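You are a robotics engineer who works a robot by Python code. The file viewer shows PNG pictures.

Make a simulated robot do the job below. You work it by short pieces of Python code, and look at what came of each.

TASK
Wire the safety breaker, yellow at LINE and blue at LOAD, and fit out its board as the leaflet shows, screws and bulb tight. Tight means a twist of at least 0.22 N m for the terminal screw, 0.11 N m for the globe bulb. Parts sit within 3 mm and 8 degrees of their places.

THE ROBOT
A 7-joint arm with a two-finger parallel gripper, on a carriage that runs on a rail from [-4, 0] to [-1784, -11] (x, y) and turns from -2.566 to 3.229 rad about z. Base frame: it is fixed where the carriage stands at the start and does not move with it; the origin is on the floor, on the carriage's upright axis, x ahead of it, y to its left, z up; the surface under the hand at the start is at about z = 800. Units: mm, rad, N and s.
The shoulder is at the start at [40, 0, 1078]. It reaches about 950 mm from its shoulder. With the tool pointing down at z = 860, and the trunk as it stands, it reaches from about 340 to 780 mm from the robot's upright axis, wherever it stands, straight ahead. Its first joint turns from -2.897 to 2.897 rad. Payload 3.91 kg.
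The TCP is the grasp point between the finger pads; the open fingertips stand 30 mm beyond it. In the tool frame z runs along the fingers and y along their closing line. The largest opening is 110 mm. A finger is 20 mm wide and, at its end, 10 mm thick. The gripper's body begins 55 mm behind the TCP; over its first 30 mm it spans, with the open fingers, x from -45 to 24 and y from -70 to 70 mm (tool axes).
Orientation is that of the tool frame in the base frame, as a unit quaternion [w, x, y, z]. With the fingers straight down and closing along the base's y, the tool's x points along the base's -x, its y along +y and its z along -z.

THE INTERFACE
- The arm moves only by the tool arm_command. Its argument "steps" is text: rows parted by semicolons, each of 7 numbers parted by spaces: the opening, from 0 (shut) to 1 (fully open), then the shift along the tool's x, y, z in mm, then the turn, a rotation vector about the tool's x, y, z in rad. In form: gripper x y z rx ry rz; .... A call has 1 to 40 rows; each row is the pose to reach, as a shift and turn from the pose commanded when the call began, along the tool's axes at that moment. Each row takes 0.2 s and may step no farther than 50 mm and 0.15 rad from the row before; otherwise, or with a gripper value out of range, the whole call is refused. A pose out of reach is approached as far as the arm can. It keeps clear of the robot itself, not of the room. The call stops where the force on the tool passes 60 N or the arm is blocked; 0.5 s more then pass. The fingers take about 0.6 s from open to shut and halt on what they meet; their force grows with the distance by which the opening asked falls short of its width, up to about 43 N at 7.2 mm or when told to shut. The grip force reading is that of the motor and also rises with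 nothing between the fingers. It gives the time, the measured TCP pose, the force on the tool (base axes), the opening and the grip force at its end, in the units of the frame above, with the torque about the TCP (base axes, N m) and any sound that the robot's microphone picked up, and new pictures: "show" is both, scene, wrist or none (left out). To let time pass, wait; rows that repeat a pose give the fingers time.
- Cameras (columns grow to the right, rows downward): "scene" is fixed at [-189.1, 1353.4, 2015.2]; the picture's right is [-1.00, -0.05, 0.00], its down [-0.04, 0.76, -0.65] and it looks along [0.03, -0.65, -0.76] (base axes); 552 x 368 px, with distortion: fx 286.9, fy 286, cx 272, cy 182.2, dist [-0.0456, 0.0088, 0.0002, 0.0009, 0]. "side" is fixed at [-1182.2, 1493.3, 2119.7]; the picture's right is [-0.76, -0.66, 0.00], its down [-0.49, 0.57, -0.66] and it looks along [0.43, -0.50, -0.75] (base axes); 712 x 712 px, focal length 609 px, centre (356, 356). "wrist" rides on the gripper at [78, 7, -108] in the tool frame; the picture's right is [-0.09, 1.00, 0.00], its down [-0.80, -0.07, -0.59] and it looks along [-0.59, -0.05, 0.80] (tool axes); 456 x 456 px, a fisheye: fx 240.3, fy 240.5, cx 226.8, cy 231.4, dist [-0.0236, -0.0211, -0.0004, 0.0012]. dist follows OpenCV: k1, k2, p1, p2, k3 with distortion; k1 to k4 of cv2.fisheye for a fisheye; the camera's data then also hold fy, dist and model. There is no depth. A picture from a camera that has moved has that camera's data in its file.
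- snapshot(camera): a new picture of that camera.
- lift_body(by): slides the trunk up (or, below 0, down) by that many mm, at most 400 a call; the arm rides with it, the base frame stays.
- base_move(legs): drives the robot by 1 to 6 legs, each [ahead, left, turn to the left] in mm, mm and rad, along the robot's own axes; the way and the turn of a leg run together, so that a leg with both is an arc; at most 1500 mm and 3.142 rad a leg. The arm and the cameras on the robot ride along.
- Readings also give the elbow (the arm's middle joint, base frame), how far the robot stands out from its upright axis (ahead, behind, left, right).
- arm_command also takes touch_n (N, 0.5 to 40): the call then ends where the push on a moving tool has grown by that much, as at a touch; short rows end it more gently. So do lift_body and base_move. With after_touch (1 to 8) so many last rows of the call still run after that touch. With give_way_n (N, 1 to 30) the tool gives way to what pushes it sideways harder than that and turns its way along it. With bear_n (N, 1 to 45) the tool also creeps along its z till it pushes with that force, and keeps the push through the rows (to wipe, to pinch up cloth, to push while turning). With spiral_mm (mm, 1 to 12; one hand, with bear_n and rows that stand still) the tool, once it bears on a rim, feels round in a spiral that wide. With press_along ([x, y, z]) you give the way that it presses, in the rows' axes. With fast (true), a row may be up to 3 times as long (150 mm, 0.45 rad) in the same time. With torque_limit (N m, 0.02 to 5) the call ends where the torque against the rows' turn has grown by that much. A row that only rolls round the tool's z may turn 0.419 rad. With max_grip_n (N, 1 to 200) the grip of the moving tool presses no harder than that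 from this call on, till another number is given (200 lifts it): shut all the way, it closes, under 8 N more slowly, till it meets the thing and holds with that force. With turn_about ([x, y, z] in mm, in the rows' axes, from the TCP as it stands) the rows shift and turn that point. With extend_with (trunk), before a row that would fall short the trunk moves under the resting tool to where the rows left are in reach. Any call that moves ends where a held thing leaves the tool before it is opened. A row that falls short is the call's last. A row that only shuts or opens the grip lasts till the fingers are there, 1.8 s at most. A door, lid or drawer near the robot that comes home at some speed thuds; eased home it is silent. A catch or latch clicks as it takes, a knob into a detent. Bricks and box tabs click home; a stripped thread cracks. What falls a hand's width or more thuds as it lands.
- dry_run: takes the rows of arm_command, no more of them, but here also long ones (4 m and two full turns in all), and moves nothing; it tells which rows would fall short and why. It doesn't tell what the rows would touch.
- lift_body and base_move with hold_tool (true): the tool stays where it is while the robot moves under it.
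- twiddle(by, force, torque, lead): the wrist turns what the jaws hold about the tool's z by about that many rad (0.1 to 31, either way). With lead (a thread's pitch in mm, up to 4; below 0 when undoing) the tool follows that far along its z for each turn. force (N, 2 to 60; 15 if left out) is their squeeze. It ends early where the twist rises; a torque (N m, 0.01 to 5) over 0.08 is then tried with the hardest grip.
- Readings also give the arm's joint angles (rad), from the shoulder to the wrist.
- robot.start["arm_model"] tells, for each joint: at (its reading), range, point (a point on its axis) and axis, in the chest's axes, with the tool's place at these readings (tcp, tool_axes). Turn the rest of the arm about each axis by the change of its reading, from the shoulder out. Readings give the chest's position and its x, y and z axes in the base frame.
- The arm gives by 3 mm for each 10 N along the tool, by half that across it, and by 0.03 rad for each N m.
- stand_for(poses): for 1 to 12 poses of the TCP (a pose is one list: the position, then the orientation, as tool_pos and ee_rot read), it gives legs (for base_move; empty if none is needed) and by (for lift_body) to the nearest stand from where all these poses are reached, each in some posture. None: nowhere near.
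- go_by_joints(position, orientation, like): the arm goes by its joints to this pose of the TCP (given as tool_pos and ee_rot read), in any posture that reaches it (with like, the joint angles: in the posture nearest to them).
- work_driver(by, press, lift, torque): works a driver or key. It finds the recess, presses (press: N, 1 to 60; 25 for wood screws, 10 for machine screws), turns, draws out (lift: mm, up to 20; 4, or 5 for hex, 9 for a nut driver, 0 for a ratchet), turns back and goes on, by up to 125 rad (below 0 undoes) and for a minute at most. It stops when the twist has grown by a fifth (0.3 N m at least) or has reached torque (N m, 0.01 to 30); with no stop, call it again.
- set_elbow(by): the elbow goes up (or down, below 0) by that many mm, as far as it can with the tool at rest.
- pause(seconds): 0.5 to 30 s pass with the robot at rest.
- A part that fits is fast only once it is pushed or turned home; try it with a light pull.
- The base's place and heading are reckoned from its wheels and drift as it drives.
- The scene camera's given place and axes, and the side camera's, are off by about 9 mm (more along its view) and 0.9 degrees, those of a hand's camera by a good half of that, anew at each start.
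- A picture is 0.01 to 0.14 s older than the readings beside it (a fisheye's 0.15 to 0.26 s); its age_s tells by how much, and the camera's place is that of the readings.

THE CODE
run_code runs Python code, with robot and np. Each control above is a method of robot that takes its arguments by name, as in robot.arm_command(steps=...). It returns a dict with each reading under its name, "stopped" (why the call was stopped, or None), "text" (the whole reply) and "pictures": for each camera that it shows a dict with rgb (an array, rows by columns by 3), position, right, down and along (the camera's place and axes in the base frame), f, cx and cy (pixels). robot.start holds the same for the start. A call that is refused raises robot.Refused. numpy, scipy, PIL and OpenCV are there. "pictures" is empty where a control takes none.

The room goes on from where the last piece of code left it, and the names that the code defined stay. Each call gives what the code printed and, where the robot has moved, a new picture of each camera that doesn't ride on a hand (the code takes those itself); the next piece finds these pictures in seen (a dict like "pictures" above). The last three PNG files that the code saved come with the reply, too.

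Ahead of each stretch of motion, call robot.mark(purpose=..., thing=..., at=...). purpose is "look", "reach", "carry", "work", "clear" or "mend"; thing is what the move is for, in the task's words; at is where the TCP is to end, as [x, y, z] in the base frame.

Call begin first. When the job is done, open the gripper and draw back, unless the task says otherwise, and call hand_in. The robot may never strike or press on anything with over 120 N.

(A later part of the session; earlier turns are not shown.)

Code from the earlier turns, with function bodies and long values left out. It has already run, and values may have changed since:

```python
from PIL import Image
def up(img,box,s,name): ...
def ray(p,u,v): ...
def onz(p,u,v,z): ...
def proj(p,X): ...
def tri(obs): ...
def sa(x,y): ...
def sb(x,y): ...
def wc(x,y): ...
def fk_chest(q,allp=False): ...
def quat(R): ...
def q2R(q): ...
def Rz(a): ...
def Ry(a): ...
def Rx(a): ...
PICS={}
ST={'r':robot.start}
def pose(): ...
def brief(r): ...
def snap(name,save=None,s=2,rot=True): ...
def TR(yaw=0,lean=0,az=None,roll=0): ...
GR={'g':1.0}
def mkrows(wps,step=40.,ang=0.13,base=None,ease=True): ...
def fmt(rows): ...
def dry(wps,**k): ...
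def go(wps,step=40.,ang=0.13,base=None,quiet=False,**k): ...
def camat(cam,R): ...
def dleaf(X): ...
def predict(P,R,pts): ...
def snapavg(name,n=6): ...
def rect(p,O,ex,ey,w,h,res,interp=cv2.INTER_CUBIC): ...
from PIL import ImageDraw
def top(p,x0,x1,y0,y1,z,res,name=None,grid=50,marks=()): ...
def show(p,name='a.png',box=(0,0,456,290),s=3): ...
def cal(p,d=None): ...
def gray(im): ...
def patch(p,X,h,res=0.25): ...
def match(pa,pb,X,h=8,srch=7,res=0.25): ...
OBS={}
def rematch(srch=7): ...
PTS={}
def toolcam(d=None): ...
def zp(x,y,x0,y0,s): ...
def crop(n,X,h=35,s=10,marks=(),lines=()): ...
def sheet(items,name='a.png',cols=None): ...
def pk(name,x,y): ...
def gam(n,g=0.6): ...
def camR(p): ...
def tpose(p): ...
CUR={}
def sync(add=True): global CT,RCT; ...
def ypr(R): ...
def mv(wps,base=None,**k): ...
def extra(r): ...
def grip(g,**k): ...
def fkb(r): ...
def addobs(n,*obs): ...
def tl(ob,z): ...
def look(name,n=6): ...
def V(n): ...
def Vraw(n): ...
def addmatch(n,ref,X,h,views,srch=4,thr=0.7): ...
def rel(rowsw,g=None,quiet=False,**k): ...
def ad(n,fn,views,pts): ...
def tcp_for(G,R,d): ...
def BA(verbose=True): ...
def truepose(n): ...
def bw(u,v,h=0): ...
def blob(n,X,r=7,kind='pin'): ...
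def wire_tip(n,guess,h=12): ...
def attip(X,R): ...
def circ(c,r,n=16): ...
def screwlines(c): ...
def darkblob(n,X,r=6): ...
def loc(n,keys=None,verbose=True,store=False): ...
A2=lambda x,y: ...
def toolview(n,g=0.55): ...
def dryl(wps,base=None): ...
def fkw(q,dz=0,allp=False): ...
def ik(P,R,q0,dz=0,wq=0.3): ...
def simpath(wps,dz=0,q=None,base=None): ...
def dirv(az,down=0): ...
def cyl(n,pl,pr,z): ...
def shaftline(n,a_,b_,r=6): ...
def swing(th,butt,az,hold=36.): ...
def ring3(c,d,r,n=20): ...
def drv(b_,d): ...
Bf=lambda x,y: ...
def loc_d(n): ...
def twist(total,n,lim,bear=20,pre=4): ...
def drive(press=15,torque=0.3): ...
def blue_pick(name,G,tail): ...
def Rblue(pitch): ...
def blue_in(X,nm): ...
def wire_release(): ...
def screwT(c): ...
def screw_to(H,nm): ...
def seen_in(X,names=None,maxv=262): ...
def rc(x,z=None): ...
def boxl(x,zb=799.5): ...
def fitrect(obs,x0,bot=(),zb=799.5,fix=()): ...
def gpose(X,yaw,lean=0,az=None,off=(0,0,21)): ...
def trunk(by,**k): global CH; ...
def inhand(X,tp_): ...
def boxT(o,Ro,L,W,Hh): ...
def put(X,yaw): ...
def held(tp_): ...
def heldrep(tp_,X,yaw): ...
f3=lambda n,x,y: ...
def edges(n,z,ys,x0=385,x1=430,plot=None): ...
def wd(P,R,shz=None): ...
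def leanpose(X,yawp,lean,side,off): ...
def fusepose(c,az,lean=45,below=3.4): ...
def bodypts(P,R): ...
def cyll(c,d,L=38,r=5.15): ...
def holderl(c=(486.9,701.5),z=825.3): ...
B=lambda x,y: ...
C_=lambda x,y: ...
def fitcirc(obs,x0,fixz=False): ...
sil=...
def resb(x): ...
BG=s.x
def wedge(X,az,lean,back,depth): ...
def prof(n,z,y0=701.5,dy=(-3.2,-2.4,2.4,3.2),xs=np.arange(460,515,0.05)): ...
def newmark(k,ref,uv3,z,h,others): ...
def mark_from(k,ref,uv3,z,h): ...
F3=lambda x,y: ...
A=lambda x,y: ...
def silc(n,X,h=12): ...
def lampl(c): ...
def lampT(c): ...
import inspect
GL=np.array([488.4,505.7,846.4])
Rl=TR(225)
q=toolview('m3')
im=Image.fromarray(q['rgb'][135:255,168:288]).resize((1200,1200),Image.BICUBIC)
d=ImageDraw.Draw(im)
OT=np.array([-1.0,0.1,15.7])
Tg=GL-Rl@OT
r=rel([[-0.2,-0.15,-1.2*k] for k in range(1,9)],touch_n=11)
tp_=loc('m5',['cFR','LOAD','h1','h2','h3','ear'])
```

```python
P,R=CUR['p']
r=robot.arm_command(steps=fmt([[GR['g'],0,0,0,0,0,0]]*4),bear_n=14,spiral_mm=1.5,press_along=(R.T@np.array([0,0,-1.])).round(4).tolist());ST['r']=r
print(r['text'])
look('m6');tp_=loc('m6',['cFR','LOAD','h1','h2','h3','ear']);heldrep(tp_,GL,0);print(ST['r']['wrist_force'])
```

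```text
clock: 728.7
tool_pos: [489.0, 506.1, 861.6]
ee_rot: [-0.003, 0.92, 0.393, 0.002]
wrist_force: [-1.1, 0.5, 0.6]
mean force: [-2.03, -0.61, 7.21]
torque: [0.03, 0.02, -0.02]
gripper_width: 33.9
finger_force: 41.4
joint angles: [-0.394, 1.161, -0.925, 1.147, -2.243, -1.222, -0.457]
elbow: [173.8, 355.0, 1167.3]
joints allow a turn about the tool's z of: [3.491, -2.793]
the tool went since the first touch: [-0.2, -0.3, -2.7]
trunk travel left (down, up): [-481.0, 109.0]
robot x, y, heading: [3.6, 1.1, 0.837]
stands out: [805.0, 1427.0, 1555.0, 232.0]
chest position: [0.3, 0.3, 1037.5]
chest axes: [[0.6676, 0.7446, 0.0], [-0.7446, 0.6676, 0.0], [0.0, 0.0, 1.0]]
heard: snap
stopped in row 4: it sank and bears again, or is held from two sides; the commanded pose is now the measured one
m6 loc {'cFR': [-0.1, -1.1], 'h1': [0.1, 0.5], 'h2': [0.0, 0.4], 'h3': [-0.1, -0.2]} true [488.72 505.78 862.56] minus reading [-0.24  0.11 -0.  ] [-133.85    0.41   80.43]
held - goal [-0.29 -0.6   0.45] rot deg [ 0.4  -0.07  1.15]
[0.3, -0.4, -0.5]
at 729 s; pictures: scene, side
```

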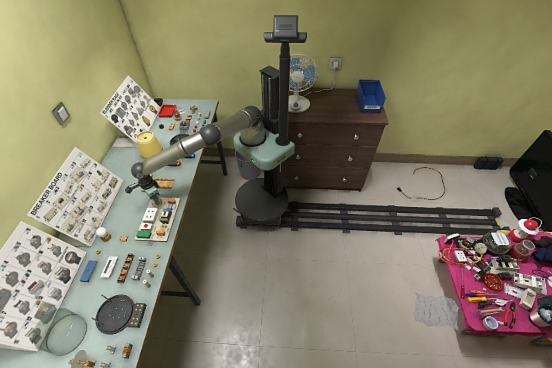

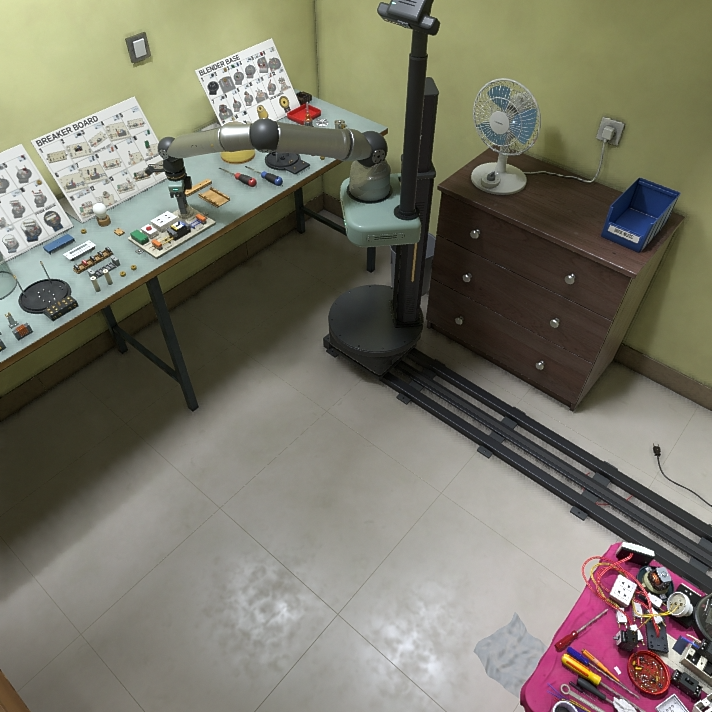

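```python
AZB=46.4;DZ=95
Rb_=TR(180+AZB,75,AZB);zb=Rb_[:,2];print(Rb_)
GB=np.array(BG[:3]);Tb=GB-20*zb;print(Tb,wd(Tb,Rb_,1037.5-DZ))
hz=np.array([np.cos(np.radians(AZB)),np.sin(np.radians(AZB)),0])
Tpre=Tb-52*hz+[0,0,22]
P0=CUR['p'][0];up_=np.array([0,0,DZ])
Th=np.array([488.4,505.7,905])-20*zb
wps=[(P0,CUR['p'][1],0.43),(P0+[0,0,35],TR(226,0,AZB),0.43),(P0+[35,38,80],TR(226.4,20,AZB),0.55),(Tpre+up_,Rb_,0.65),(Tb+up_,Rb_,0.65),(Tb+up_+[0,0,32],Rb_),(Th+up_+[0,0,10],Rb_),(Th+up_-[0,0,22],Rb_),(Th+up_-50*hz+[0,0,0],Rb_),(np.array([488.4,505.7,935])+up_,TR(226.4,0,AZB)),(np.array([488.4,505.7,895])+up_,TR(226.4,0,AZB))]
q=simpath(wps)
dryl(wps);
```

```text
[[ 0.18  0.72  0.67]
 [ 0.19 -0.69  0.7 ]
 [ 0.97 -0.   -0.26]]
[665.98 705.91 862.63] (np.float64(733.3277138164099), np.float64(915.6883224505592))
[488.72 505.78 862.56] q [-0.39  1.16 -0.92  1.14 -2.24 -1.22 -0.46] err 0.0 elbow [ 173.  357. 1167.] wrist [ 489.  504. 1068.]
[488.72 505.78 897.56] q [-0.4   1.12 -0.95  1.12 -2.27 -1.28 -0.43] err 0.0 elbow [ 171.  352. 1181.] wrist [ 489.  506. 1103.]
[523.72 543.78 942.56] q [-0.43  1.03 -0.95  1.2  -2.14 -0.98 -0.53] err 0.0 elbow [ 155.  343. 1211.] wrist [ 475.  493. 1135.]
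[630.12 668.26 979.63] q [-0.4   1.3  -1.04  1.03 -0.52 -0.43 -1.7 ] err 0.0 elbow [ 177.  371. 1118.] wrist [ 494.  525. 1033.]
[665.98 705.91 957.63] q [-0.18  1.44 -0.9   0.54 -0.93 -0.22 -1.34] err 0.0 elbow [ 250.  338. 1062.] wrist [ 529.  562. 1011.]
[665.98 705.91 989.63] q [-0.18  1.39 -0.9   0.55 -1.11 -0.23 -1.18] err 0.0 elbow [ 249.  337. 1080.] wrist [ 529.  562. 1043.]
[ 475.08  491.71 1015.18] q [-0.92  1.15 -1.37  2.06 -0.38 -0.96 -1.83] err 0.0 elbow [  -3.  380. 1184.] wrist [ 339.  348. 1068.]
[475.08 491.71 983.18] q [-0.9   1.21 -1.33  2.06 -0.29 -0.99 -1.85] err 0.0 elbow [   1.  390. 1160.] wrist [ 339.  348. 1036.]
[ 440.6   455.5  1005.18] q [-1.    1.15 -1.39  2.22 -0.34 -1.05 -1.87] err 0.0 elbow [ -29.  377. 1185.] wrist [ 304.  312. 1058.]
[ 488.4  505.7 1030. ] q [-0.44  1.17 -1.43  0.95 -1.97 -1.69 -0.48] err 0.0 elbow [ 164.  356. 1178.] wrist [ 488.  506. 1235.]
[488.4 505.7 990. ] q [-0.47  1.22 -1.41  1.02 -1.95 -1.62 -0.51] err 0.0 elbow [ 156.  366. 1162.] wrist [ 488.  506. 1195.]
12 rows: every row is in reach
at 729 s; pictures: scene, side
```

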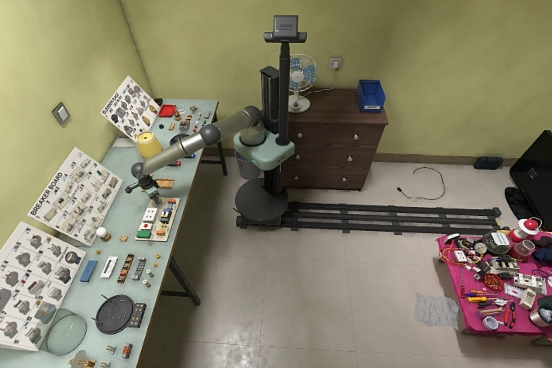

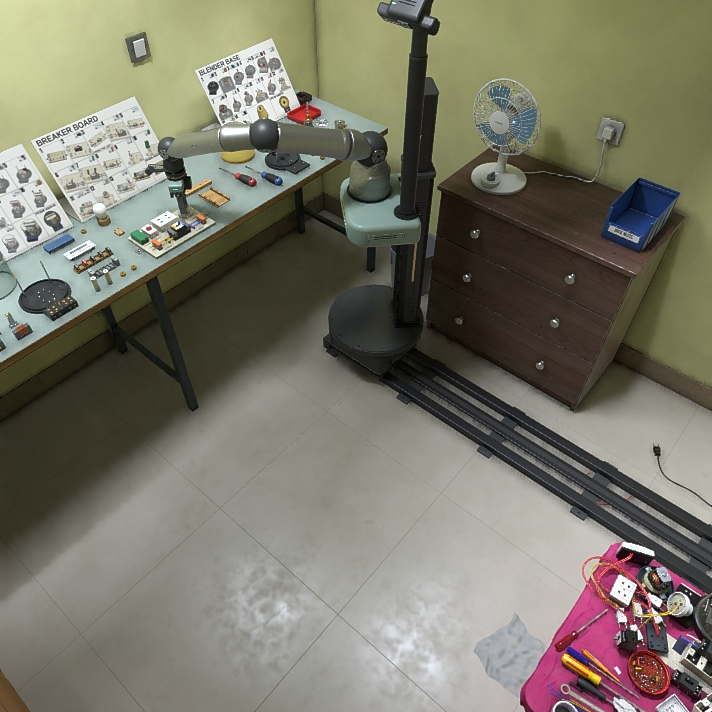

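```python
P0,R0=CUR['p']
robot.mark(purpose='clear',thing='lamp holder',at=(P0+[0,0,35]).tolist())
r=mv([(P0,R0,0.45),(P0,R0,0.45),(P0+[0,0,12],R0,0.45,12),(P0+[0,0,35],R0,0.5,25)])
snapavg('m7');tp_=loc('m7',['cFR','LOAD','LAMP','h1','h2','h3','ear','cNR'])
sheet([(gam('m7'),GL-[0,0,10],dict(h=50,s=12,lines=lampl(GL)))],'a.png');show(gam('m7'),'b.png',box=(0,0,456,300),s=3)
```

```text
t 730.8 P [489.67 507.15 897.51] err [ 0.95  1.37 -0.04] rot err [ 0.75 -1.82 -1.3 ] ypr [-133.92    0.48   68.84] F [0.9, -0.6, 0.3] T [-0.01, 0.0, -0.02] w 55.1 gf 0.1
m7 loc {'cFR': [0.0, -0.7], 'h1': [0.0, 0.4], 'h2': [-0.0, 0.3], 'h3': [-0.1, -0.1]} true [489.04 506.91 897.51] minus reading [-0.62 -0.24 -0.01] [-133.95    0.47   69.29]
at 731 s; pictures: scene, side, a.png, b.png
```

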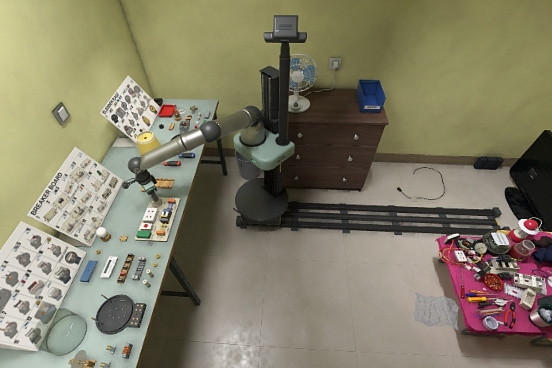

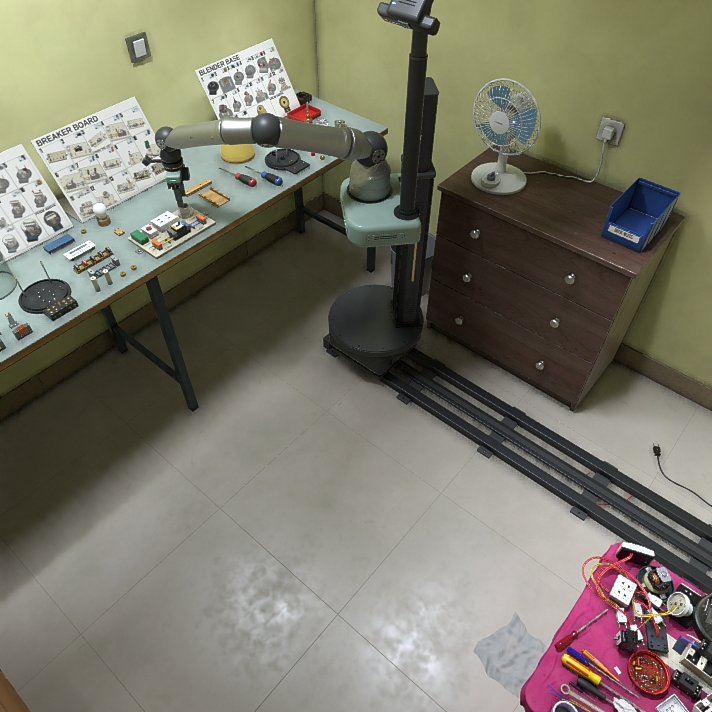

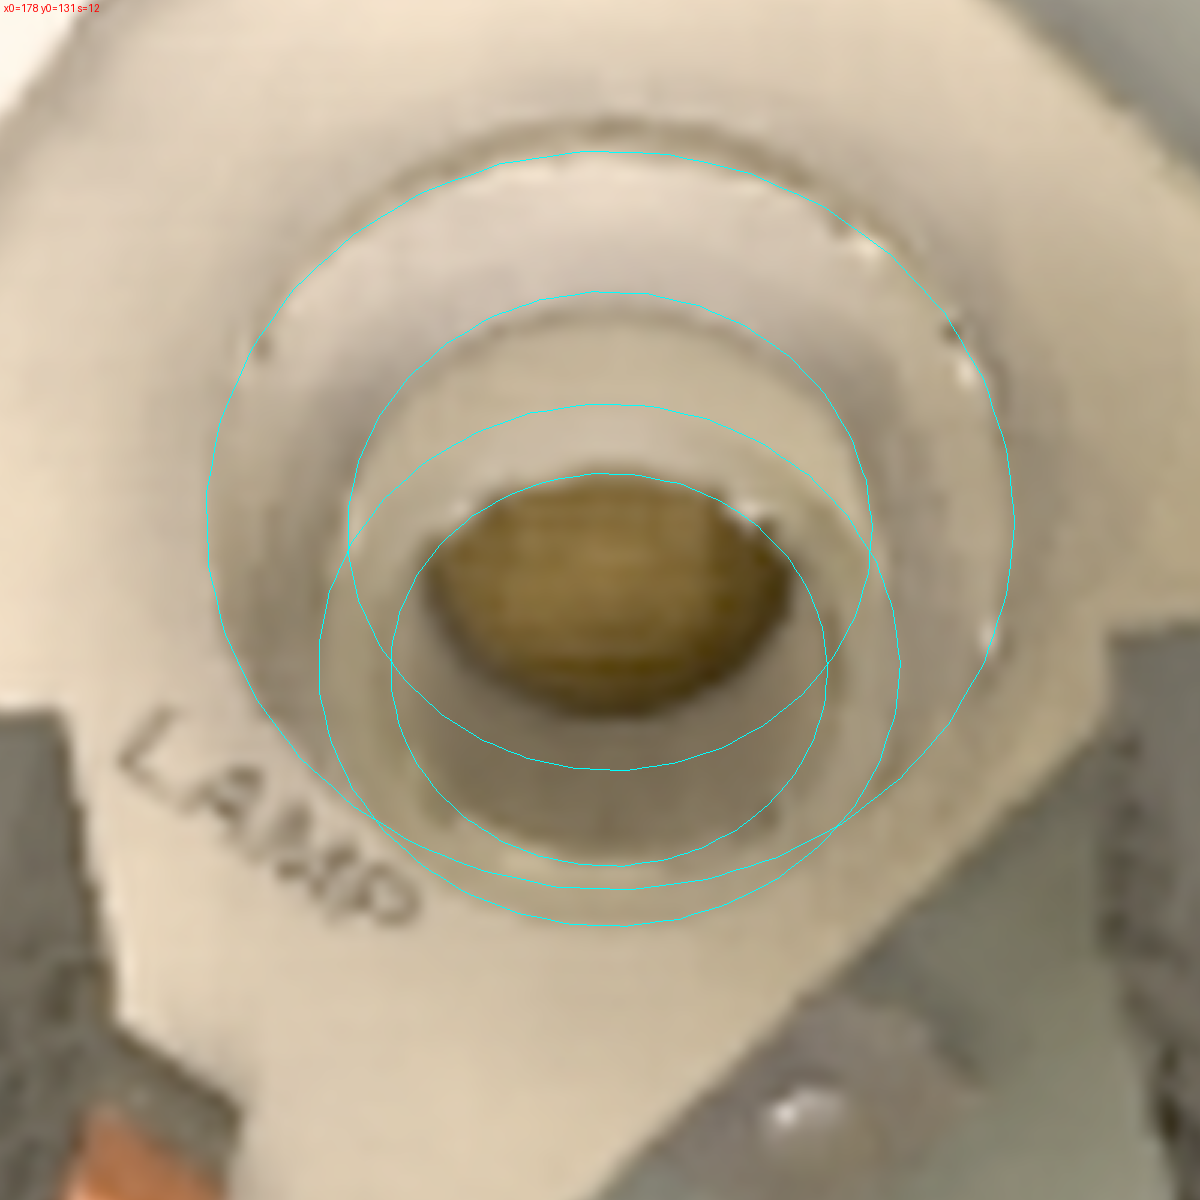

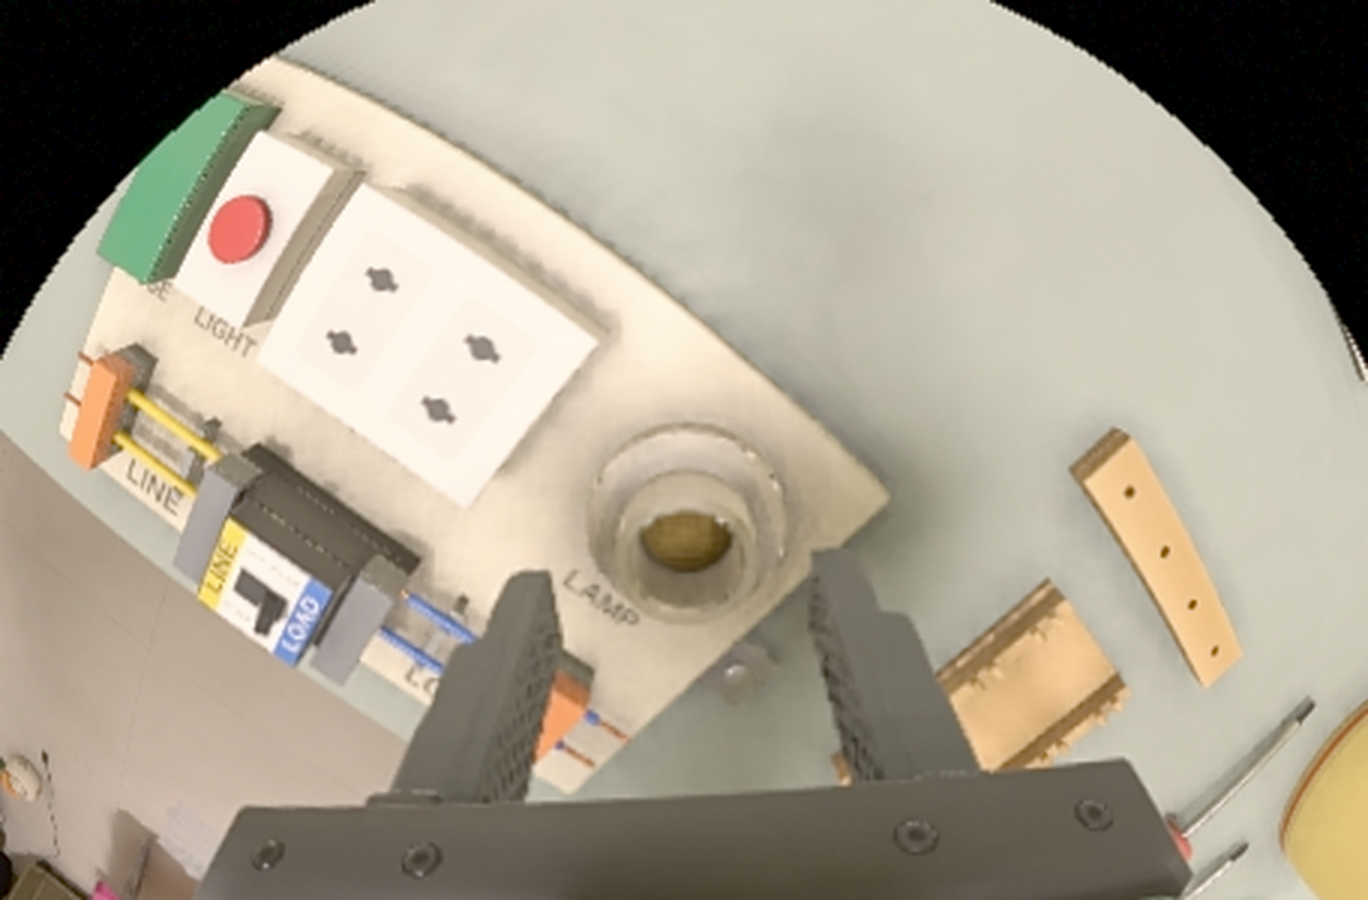

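```python
for i,uv in enumerate([(381,280),(342,343),(482,348),(438,409)]):
    X=onz(V('m7'),uv[0]/3-0.33,uv[1]/3-0.33,840.5)
    c=darkblob('m7',X,7);X=onz(V('m7'),c[0],c[1],840.5)
    PTS['hs%d'%i]=X;OBS['hs%d'%i]={'m7':c}
    print(i,X,[ (n,(darkblob(n,X,7)-proj(V(n),X)).round(1)) for n in ('m3','m6')])
P0,R0=CUR['p']
robot.mark(purpose='reach',thing='globe bulb',at=Tb.tolist())
wps=[(P0+[14,15,26],TR(226.2,8,AZB),0.55,25),(P0+[45,50,52],TR(226.4,26,AZB),0.6),(Tpre+up_,Rb_,0.66)]
r=mv(wps)
print(r['joint angles'],r['elbow'],r['chest position'])
```

```text
0 [497.61 610.07 840.5 ] [('m3', array([0.4, 0.1])), ('m6', array([-0.2,  0.7]))]
1 [478.42 610.02 840.5 ] [('m3', array([0.4, 0.1])), ('m6', array([-0.1,  0.8]))]
2 [497.89 577.96 840.5 ] [('m3', array([0.3, 0.1])), ('m6', array([-0.3,  0.7]))]
3 [478.68 577.84 840.5 ] [('m3', array([0.3, 0.1])), ('m6', array([-0.2,  0.8]))]
t 733.9 P [631.02 668.49 979.75] err [0.9  0.23 0.12] rot err [-0.61 -0.29  2.53] ypr [-133.43   74.99   46.54] F [-0.3, 0.7, -0.3] T [-0.01, 0.0, 0.01] w 72.8 gf 0.1
[-0.346, 1.23, -0.859, 1.035, -0.496, -0.393, -1.901] [190.3, 359.1, 1141.4] [0.3, 0.2, 1038.1]
at 734 s; pictures: scene, side
```

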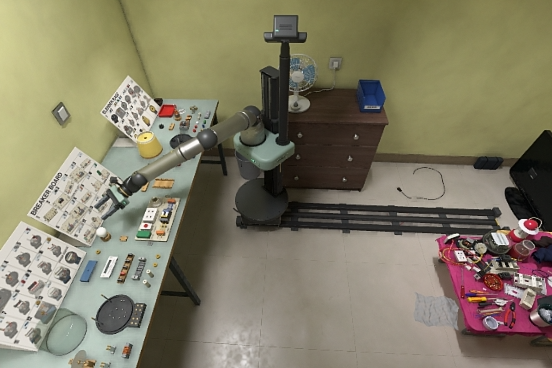

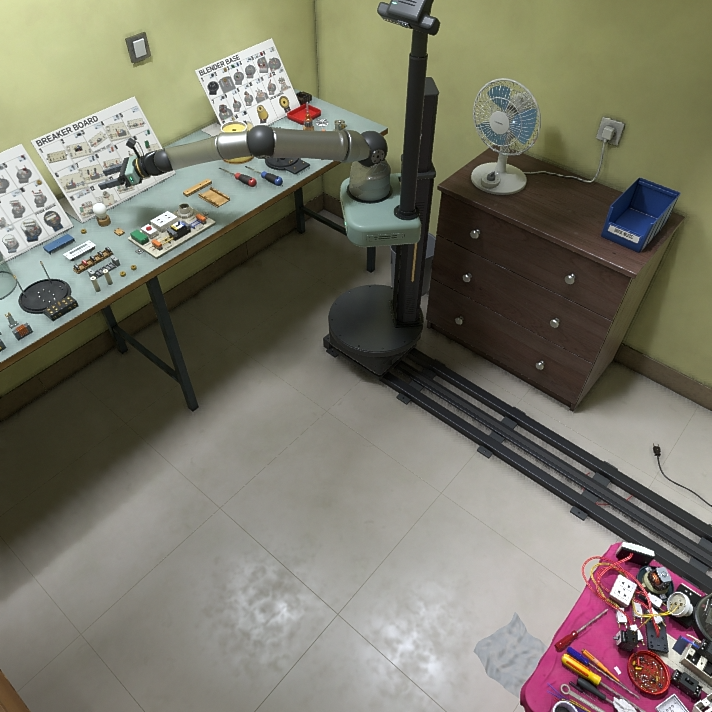

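```python
snapavg('bu1');show(gam('bu1',0.8),'a.png',box=(0,0,456,300),s=3)
r=trunk(-95,touch_n=8)
look('bu2');show(gam('bu2',0.8),'b.png',box=(0,0,456,300),s=3)
print(CUR['p'][0],Tpre)
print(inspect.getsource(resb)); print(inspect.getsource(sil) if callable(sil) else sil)
```

```text
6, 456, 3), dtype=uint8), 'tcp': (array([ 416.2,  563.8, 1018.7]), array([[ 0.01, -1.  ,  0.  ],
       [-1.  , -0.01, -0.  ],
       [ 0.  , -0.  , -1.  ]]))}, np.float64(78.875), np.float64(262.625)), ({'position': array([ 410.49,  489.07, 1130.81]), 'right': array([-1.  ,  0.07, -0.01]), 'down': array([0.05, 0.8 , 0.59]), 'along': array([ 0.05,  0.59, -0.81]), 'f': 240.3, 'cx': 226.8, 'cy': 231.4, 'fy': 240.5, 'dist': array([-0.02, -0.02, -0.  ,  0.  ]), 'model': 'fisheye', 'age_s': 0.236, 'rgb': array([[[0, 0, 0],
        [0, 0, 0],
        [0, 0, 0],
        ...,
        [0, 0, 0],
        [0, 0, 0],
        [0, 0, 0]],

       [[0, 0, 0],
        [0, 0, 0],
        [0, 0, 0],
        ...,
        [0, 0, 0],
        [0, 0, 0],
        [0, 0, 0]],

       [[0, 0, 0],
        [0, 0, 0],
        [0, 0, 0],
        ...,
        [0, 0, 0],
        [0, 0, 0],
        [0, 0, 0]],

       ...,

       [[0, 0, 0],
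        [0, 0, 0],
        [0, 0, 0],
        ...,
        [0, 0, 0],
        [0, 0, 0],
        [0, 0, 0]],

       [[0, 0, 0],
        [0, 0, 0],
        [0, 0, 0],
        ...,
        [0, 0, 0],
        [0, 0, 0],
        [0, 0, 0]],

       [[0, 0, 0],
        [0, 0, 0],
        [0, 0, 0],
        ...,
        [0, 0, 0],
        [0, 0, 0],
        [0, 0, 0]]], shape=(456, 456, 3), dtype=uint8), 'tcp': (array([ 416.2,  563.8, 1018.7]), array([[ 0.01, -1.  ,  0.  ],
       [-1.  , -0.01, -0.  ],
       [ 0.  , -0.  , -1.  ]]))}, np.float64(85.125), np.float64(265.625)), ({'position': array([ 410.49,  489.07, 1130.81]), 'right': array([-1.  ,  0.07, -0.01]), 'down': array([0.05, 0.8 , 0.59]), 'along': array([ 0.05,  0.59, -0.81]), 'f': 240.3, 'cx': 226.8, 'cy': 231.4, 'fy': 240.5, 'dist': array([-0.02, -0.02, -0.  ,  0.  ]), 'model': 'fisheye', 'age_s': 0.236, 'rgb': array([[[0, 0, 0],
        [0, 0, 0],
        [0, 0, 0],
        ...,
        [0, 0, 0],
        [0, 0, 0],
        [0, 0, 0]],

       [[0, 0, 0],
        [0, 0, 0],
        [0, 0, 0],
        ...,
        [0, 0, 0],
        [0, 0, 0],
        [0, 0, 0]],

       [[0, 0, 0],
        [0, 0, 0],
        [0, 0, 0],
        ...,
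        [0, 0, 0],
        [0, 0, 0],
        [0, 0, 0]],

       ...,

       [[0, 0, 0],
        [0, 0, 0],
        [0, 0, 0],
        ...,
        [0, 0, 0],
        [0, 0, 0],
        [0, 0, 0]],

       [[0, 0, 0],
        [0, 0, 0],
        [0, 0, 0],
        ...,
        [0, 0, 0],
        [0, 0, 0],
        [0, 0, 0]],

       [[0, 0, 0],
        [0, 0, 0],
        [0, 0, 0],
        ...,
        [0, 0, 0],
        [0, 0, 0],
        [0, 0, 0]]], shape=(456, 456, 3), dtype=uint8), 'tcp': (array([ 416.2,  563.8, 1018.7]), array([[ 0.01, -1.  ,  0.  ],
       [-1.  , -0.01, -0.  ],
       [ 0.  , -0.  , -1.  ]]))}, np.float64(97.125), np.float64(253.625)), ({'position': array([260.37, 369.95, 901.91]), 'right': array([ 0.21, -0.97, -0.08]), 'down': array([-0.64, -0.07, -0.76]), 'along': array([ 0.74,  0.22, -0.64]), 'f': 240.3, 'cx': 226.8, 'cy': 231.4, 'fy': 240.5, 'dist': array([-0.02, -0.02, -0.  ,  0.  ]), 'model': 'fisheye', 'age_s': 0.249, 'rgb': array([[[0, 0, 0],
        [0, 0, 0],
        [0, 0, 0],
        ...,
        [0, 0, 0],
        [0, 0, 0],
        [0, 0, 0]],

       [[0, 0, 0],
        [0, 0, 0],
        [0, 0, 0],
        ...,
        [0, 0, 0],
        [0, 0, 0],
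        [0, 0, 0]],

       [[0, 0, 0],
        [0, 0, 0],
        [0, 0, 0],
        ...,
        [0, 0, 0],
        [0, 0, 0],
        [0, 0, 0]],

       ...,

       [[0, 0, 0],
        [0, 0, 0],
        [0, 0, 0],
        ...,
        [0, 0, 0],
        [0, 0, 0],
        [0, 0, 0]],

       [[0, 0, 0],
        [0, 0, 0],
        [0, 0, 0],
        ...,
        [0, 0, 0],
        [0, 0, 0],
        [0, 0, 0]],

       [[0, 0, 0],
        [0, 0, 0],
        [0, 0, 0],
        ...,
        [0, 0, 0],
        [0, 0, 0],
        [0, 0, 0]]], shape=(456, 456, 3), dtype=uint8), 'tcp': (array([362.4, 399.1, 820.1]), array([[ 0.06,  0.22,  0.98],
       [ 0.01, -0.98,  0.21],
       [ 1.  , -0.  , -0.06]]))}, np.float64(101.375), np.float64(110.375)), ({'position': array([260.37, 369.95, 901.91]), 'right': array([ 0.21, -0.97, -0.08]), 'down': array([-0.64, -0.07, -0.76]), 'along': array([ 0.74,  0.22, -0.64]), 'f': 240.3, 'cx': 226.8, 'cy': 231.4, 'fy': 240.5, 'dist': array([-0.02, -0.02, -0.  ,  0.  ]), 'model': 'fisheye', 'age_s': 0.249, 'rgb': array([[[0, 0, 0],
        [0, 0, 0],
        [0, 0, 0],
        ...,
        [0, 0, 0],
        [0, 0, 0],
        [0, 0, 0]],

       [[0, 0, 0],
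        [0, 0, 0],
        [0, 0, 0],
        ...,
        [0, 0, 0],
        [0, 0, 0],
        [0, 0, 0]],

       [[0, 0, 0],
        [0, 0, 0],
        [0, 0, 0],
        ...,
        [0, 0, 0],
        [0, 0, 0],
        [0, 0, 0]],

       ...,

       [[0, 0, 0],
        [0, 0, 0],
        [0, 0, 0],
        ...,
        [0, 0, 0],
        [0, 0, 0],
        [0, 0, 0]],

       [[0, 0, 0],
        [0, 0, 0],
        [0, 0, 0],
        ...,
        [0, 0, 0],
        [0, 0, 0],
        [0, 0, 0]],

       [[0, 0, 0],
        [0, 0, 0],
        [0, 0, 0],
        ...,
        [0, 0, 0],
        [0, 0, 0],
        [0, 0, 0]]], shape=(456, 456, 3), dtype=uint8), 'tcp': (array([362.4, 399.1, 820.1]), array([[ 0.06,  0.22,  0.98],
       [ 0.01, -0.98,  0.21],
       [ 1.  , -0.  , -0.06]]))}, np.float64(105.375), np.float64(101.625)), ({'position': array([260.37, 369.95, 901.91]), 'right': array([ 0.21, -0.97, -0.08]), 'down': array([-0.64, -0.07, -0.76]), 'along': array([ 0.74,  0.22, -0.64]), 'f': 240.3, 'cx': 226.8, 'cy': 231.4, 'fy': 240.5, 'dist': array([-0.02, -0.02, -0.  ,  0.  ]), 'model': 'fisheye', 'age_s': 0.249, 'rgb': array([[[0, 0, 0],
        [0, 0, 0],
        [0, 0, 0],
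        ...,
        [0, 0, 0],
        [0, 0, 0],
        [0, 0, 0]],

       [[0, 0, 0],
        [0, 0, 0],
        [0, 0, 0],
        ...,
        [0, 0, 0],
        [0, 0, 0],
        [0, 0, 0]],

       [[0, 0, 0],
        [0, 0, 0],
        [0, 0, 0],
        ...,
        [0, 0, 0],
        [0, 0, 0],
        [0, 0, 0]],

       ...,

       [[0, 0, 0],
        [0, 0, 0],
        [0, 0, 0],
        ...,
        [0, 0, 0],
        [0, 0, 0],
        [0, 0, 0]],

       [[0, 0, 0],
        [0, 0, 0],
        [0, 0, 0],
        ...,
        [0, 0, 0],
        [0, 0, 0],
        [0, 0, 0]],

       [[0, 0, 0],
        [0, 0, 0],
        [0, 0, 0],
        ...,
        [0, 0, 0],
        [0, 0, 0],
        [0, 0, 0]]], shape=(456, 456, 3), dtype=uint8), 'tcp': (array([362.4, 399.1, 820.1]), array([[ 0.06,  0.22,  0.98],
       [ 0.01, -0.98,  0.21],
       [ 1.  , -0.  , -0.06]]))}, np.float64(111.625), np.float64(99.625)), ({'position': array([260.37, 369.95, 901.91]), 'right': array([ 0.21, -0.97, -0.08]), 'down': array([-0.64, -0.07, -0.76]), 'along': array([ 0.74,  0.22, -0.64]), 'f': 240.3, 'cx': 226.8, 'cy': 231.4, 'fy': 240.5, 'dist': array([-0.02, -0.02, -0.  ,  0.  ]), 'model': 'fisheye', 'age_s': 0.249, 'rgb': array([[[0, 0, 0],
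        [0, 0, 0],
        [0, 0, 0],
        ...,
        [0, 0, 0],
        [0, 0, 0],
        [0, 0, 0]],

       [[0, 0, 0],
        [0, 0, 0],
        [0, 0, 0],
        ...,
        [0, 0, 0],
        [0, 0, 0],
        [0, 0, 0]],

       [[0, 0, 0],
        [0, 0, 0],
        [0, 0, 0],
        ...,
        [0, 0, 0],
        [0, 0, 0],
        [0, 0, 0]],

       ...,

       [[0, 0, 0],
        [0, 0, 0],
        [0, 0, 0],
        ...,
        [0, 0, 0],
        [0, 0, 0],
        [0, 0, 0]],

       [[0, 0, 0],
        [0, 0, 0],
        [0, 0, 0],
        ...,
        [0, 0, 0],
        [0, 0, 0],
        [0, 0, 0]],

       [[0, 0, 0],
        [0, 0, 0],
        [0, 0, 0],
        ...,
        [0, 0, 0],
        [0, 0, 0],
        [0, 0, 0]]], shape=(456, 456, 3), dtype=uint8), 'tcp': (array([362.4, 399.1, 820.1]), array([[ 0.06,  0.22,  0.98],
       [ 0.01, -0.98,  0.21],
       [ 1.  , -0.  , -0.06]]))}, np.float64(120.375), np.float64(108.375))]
at 741 s; pictures: scene, side, a.png, b.png
```

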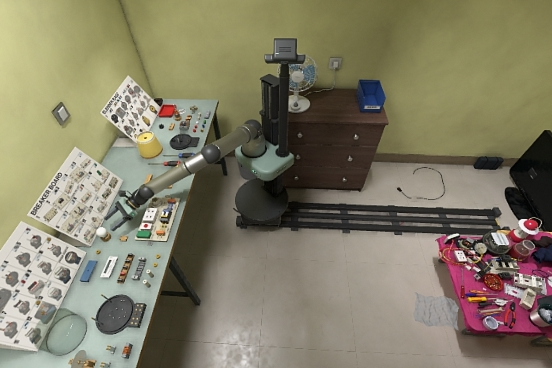

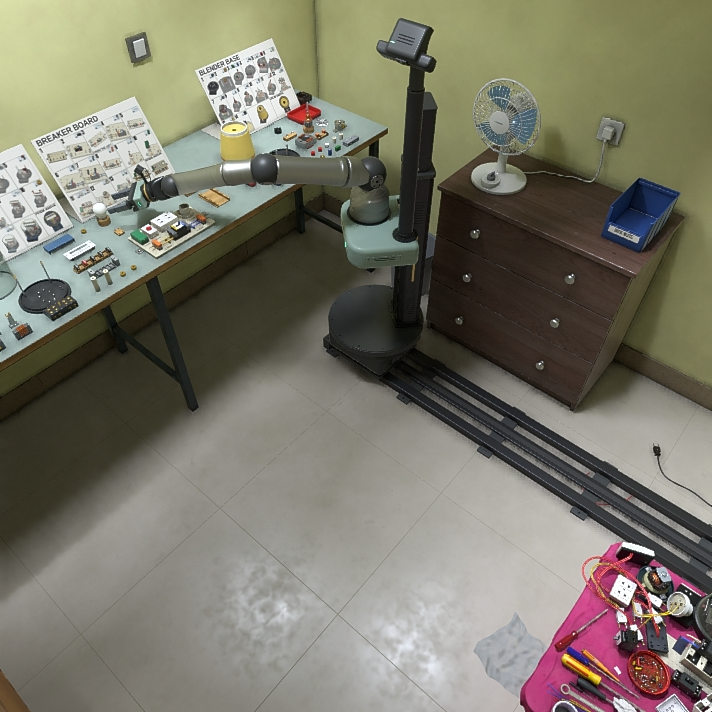

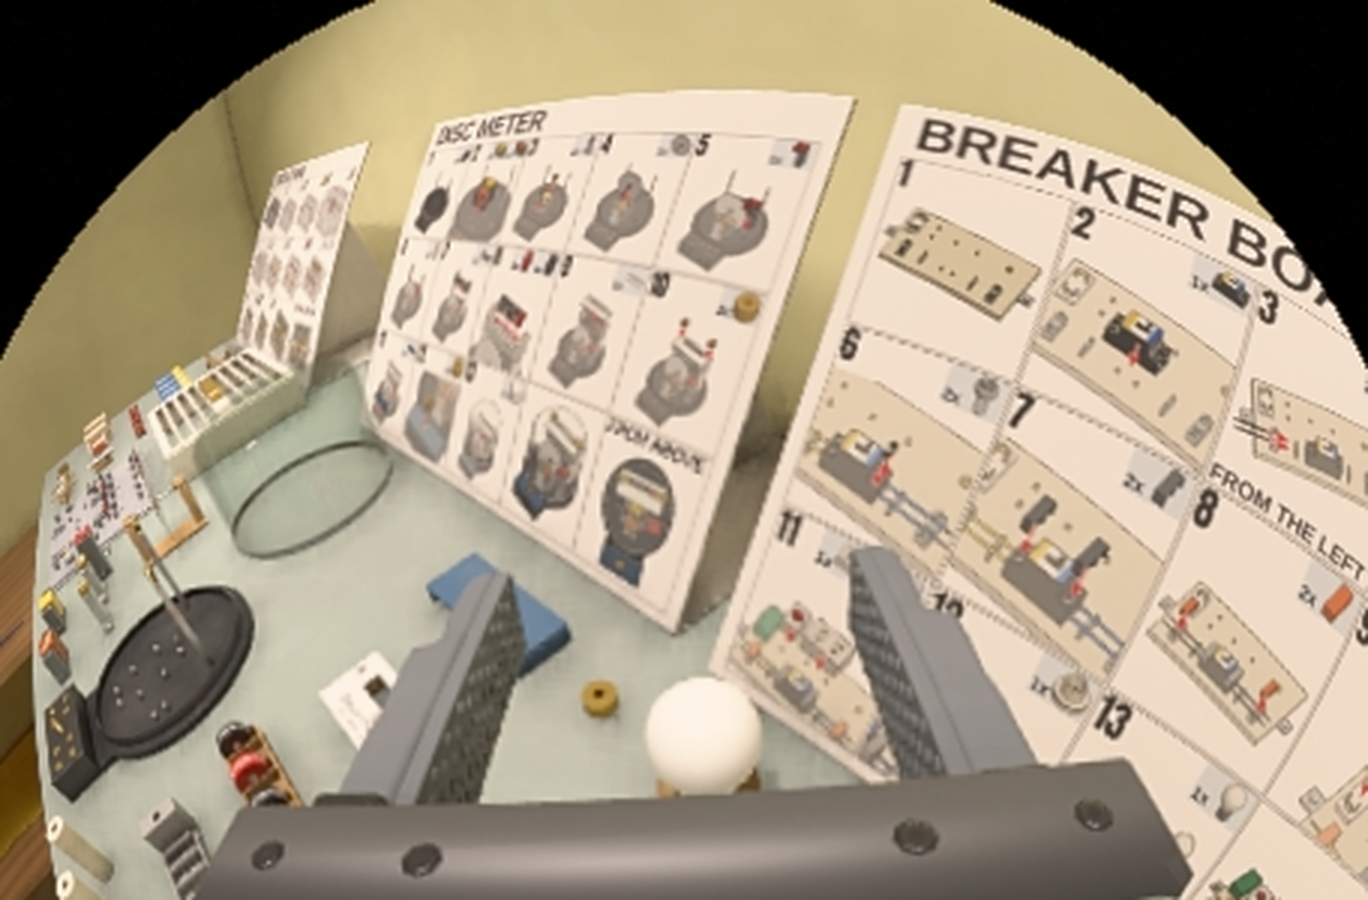

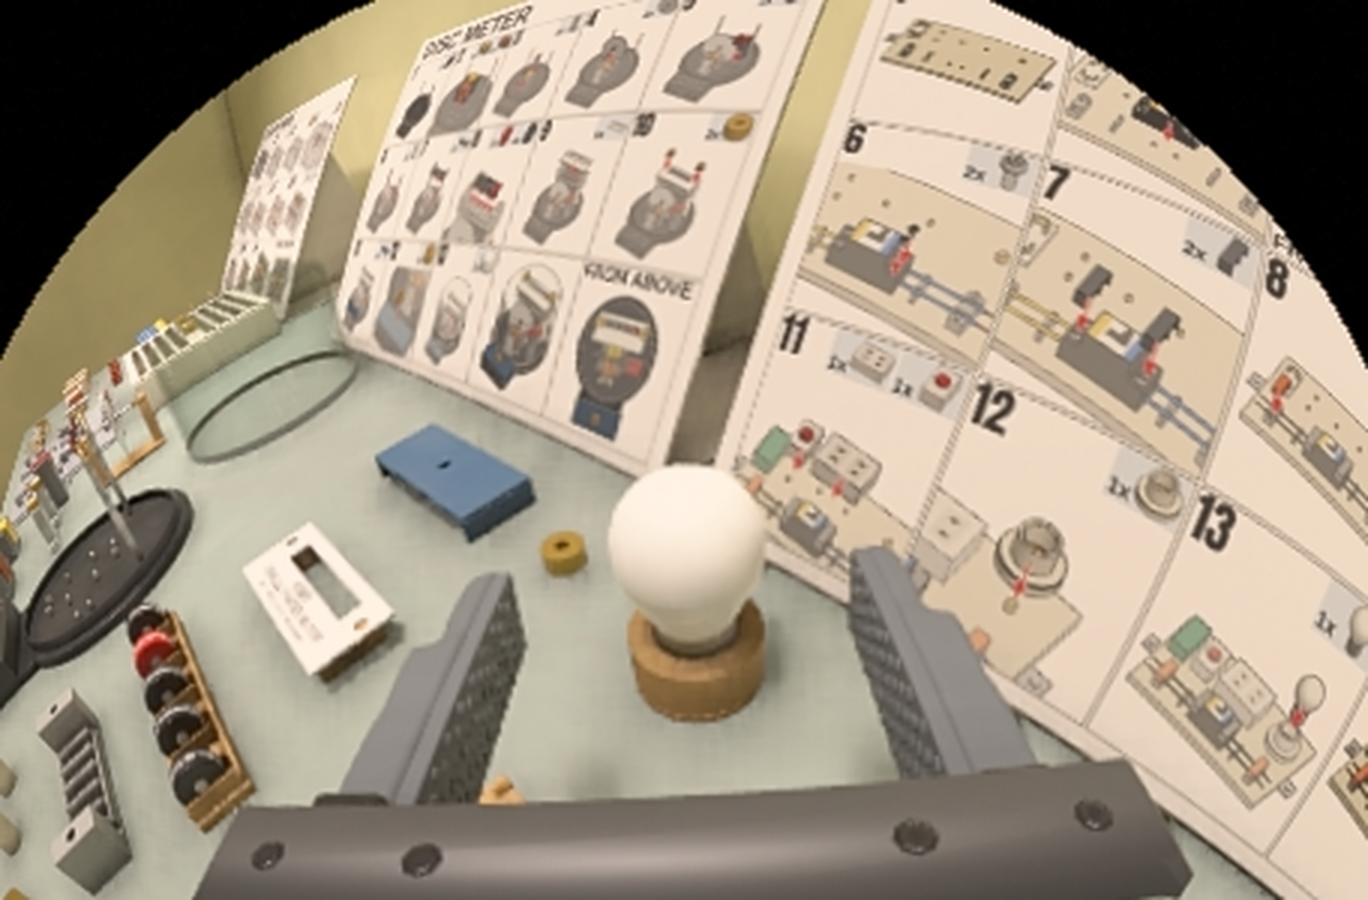

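```python
print(CUR['p'][0],Tpre,ST['r']['joint angles'],ST['r']['chest position'],ST['r']['wrist_force'],ST['r']['stopped'])
def sphl(p,c,r,n=48):
    d=np.array(c)-np.array(p['position']);D=np.linalg.norm(d);d=d/D
    u=np.cross(d,[0.1,0.2,1]);u/=np.linalg.norm(u);v=np.cross(d,u)
    cc=np.array(c)-d*r*r/D;rr=r*np.sqrt(1-r*r/D/D)
    return [cc+rr*(np.cos(t)*u+np.sin(t)*v) for t in np.linspace(0,2*np.pi,n+1)]
sheet([(V(n),GB-[0,0,18],dict(h=45,s=8,lines=[sphl(V(n),GB,22.3),circ(np.array([680.6,720.3,820]),22,32),circ(np.array([680.6,720.3,799.5]),22,32)])) for n in ('bu1','bu2')],'a.png')
```

```text
[630.12 667.83 884.07] [630.12 668.26 884.63] [-0.346, 1.23, -0.855, 1.037, -0.492, -0.394, -1.908] [-0.0, 0.3, 941.7] [0.7, -0.6, -0.1] None
at 741 s; pictures: a.png
```

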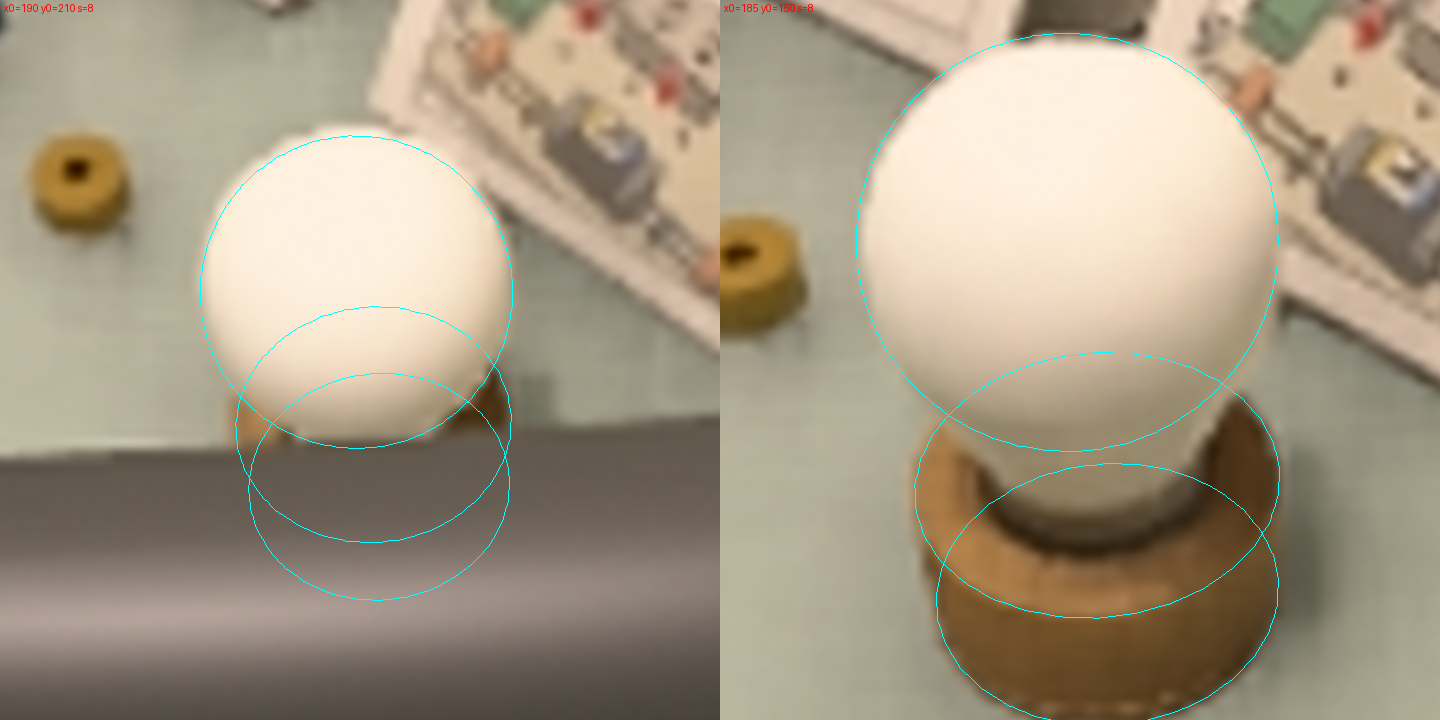

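```python
GB=np.array([680.2,720.4,856.6]);Tb=GB-19.5*zb
robot.mark(purpose='reach',thing='globe bulb',at=Tb.tolist())
r=mv([(Tb-24*hz+[0,0,7],Rb_,0.62,16),(Tb-6*hz+[0,0,1],Rb_,0.56,10),(Tb,Rb_,0.54,6)])
print(r['joint angles'],r['chest position'])
look('bu3');print(CUR['p'][0],Tb)
q=V('bu3');Pt,Rt=truepose('bu3');print('globe in tool',Rt.T@(GB-Pt))
sheet([(q,GB-[0,0,18],dict(h=70,s=8,lines=[sphl(q,GB,22.3),circ(np.array([680.4,720.4,820]),22,32)]))],'a.png')
```

```text
t 742.8 P [667.83 706.3  862.  ] err [ 0.61 -0.46  0.35] rot err [-4.05  2.33 -0.04] ypr [-133.55   74.74   46.38] F [-0.6, -0.1, 0.5] T [0.0, 0.02, 0.0] w 59.1 gf 0.0
[-0.096, 1.384, -0.508, 0.52, -1.045, -0.124, -1.613] [-0.0, 0.3, 941.7]
[667.66 706.39 862.22] [667.21 706.76 861.65]
globe in tool [-0.48 -0.57 19.61]
at 743 s; pictures: scene, side, a.png
```

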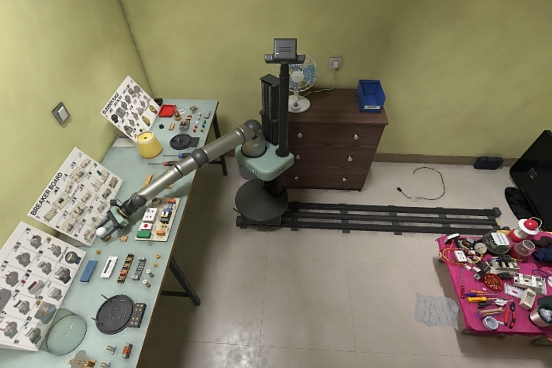

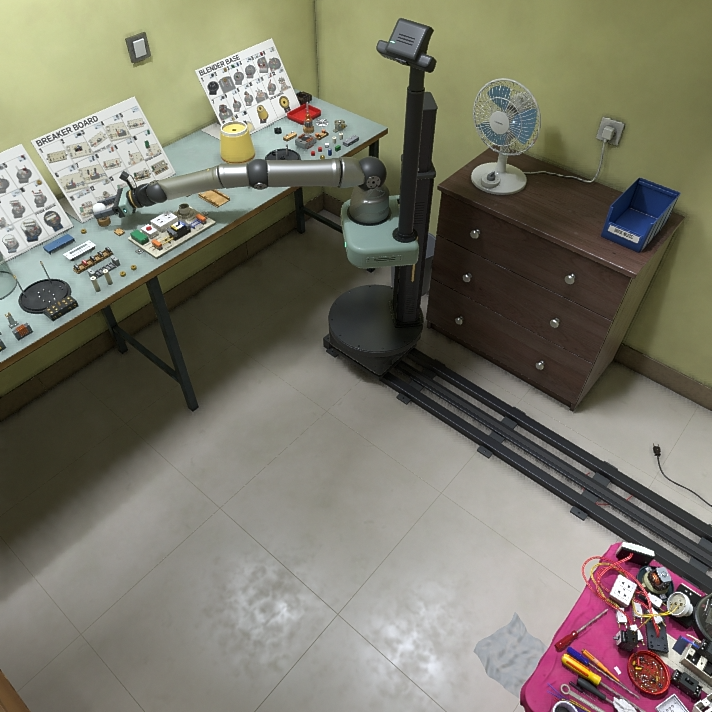

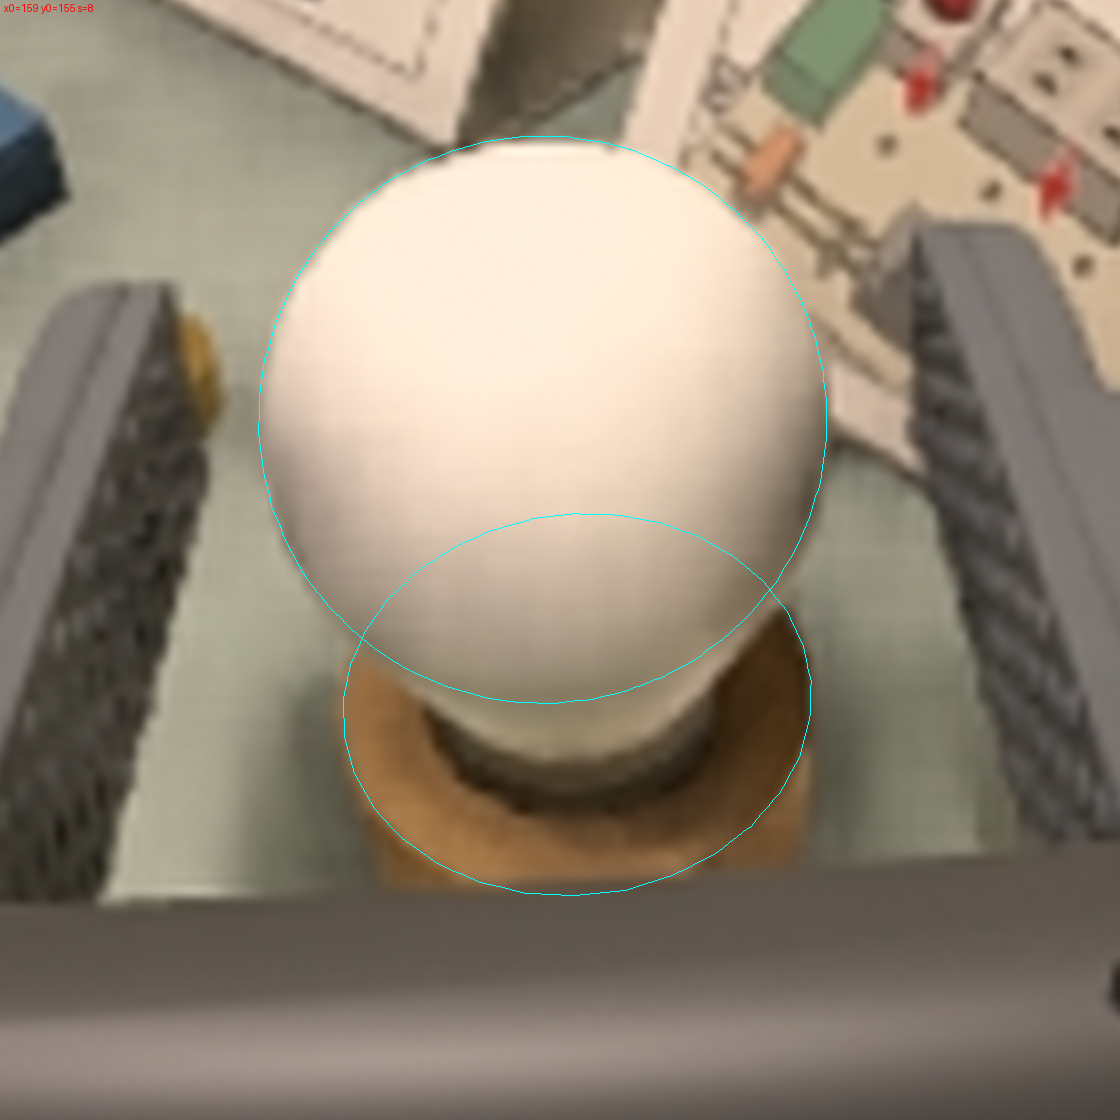

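```python
r=grip(0.3,max_grip_n=15)
look('bu4');r=ST['r'];print(r['gripper_width'],r['finger_force'],r['wrist_force'],CUR['p'][0])
q=V('bu4')
sheet([(q,GB-[0,0,18],dict(h=70,s=8,lines=[sphl(q,GB,22.3),circ(np.array([680.4,720.4,820]),22,32)]))],'a.png')
```

```text
t 744.9 P [668.73 706.32 863.05] ypr [-133.89   75.15   46.47] F [-1.1, 0.2, 0.0] T [0.02, 0.0, 0.02] w 42.8 gf 13.1
  > mean force: [0.17, 0.09, 0.02]
42.8 13.3 [-0.2, 0.7, -0.4] [668.74 706.31 863.05]
at 745 s; pictures: scene, side, a.png
```

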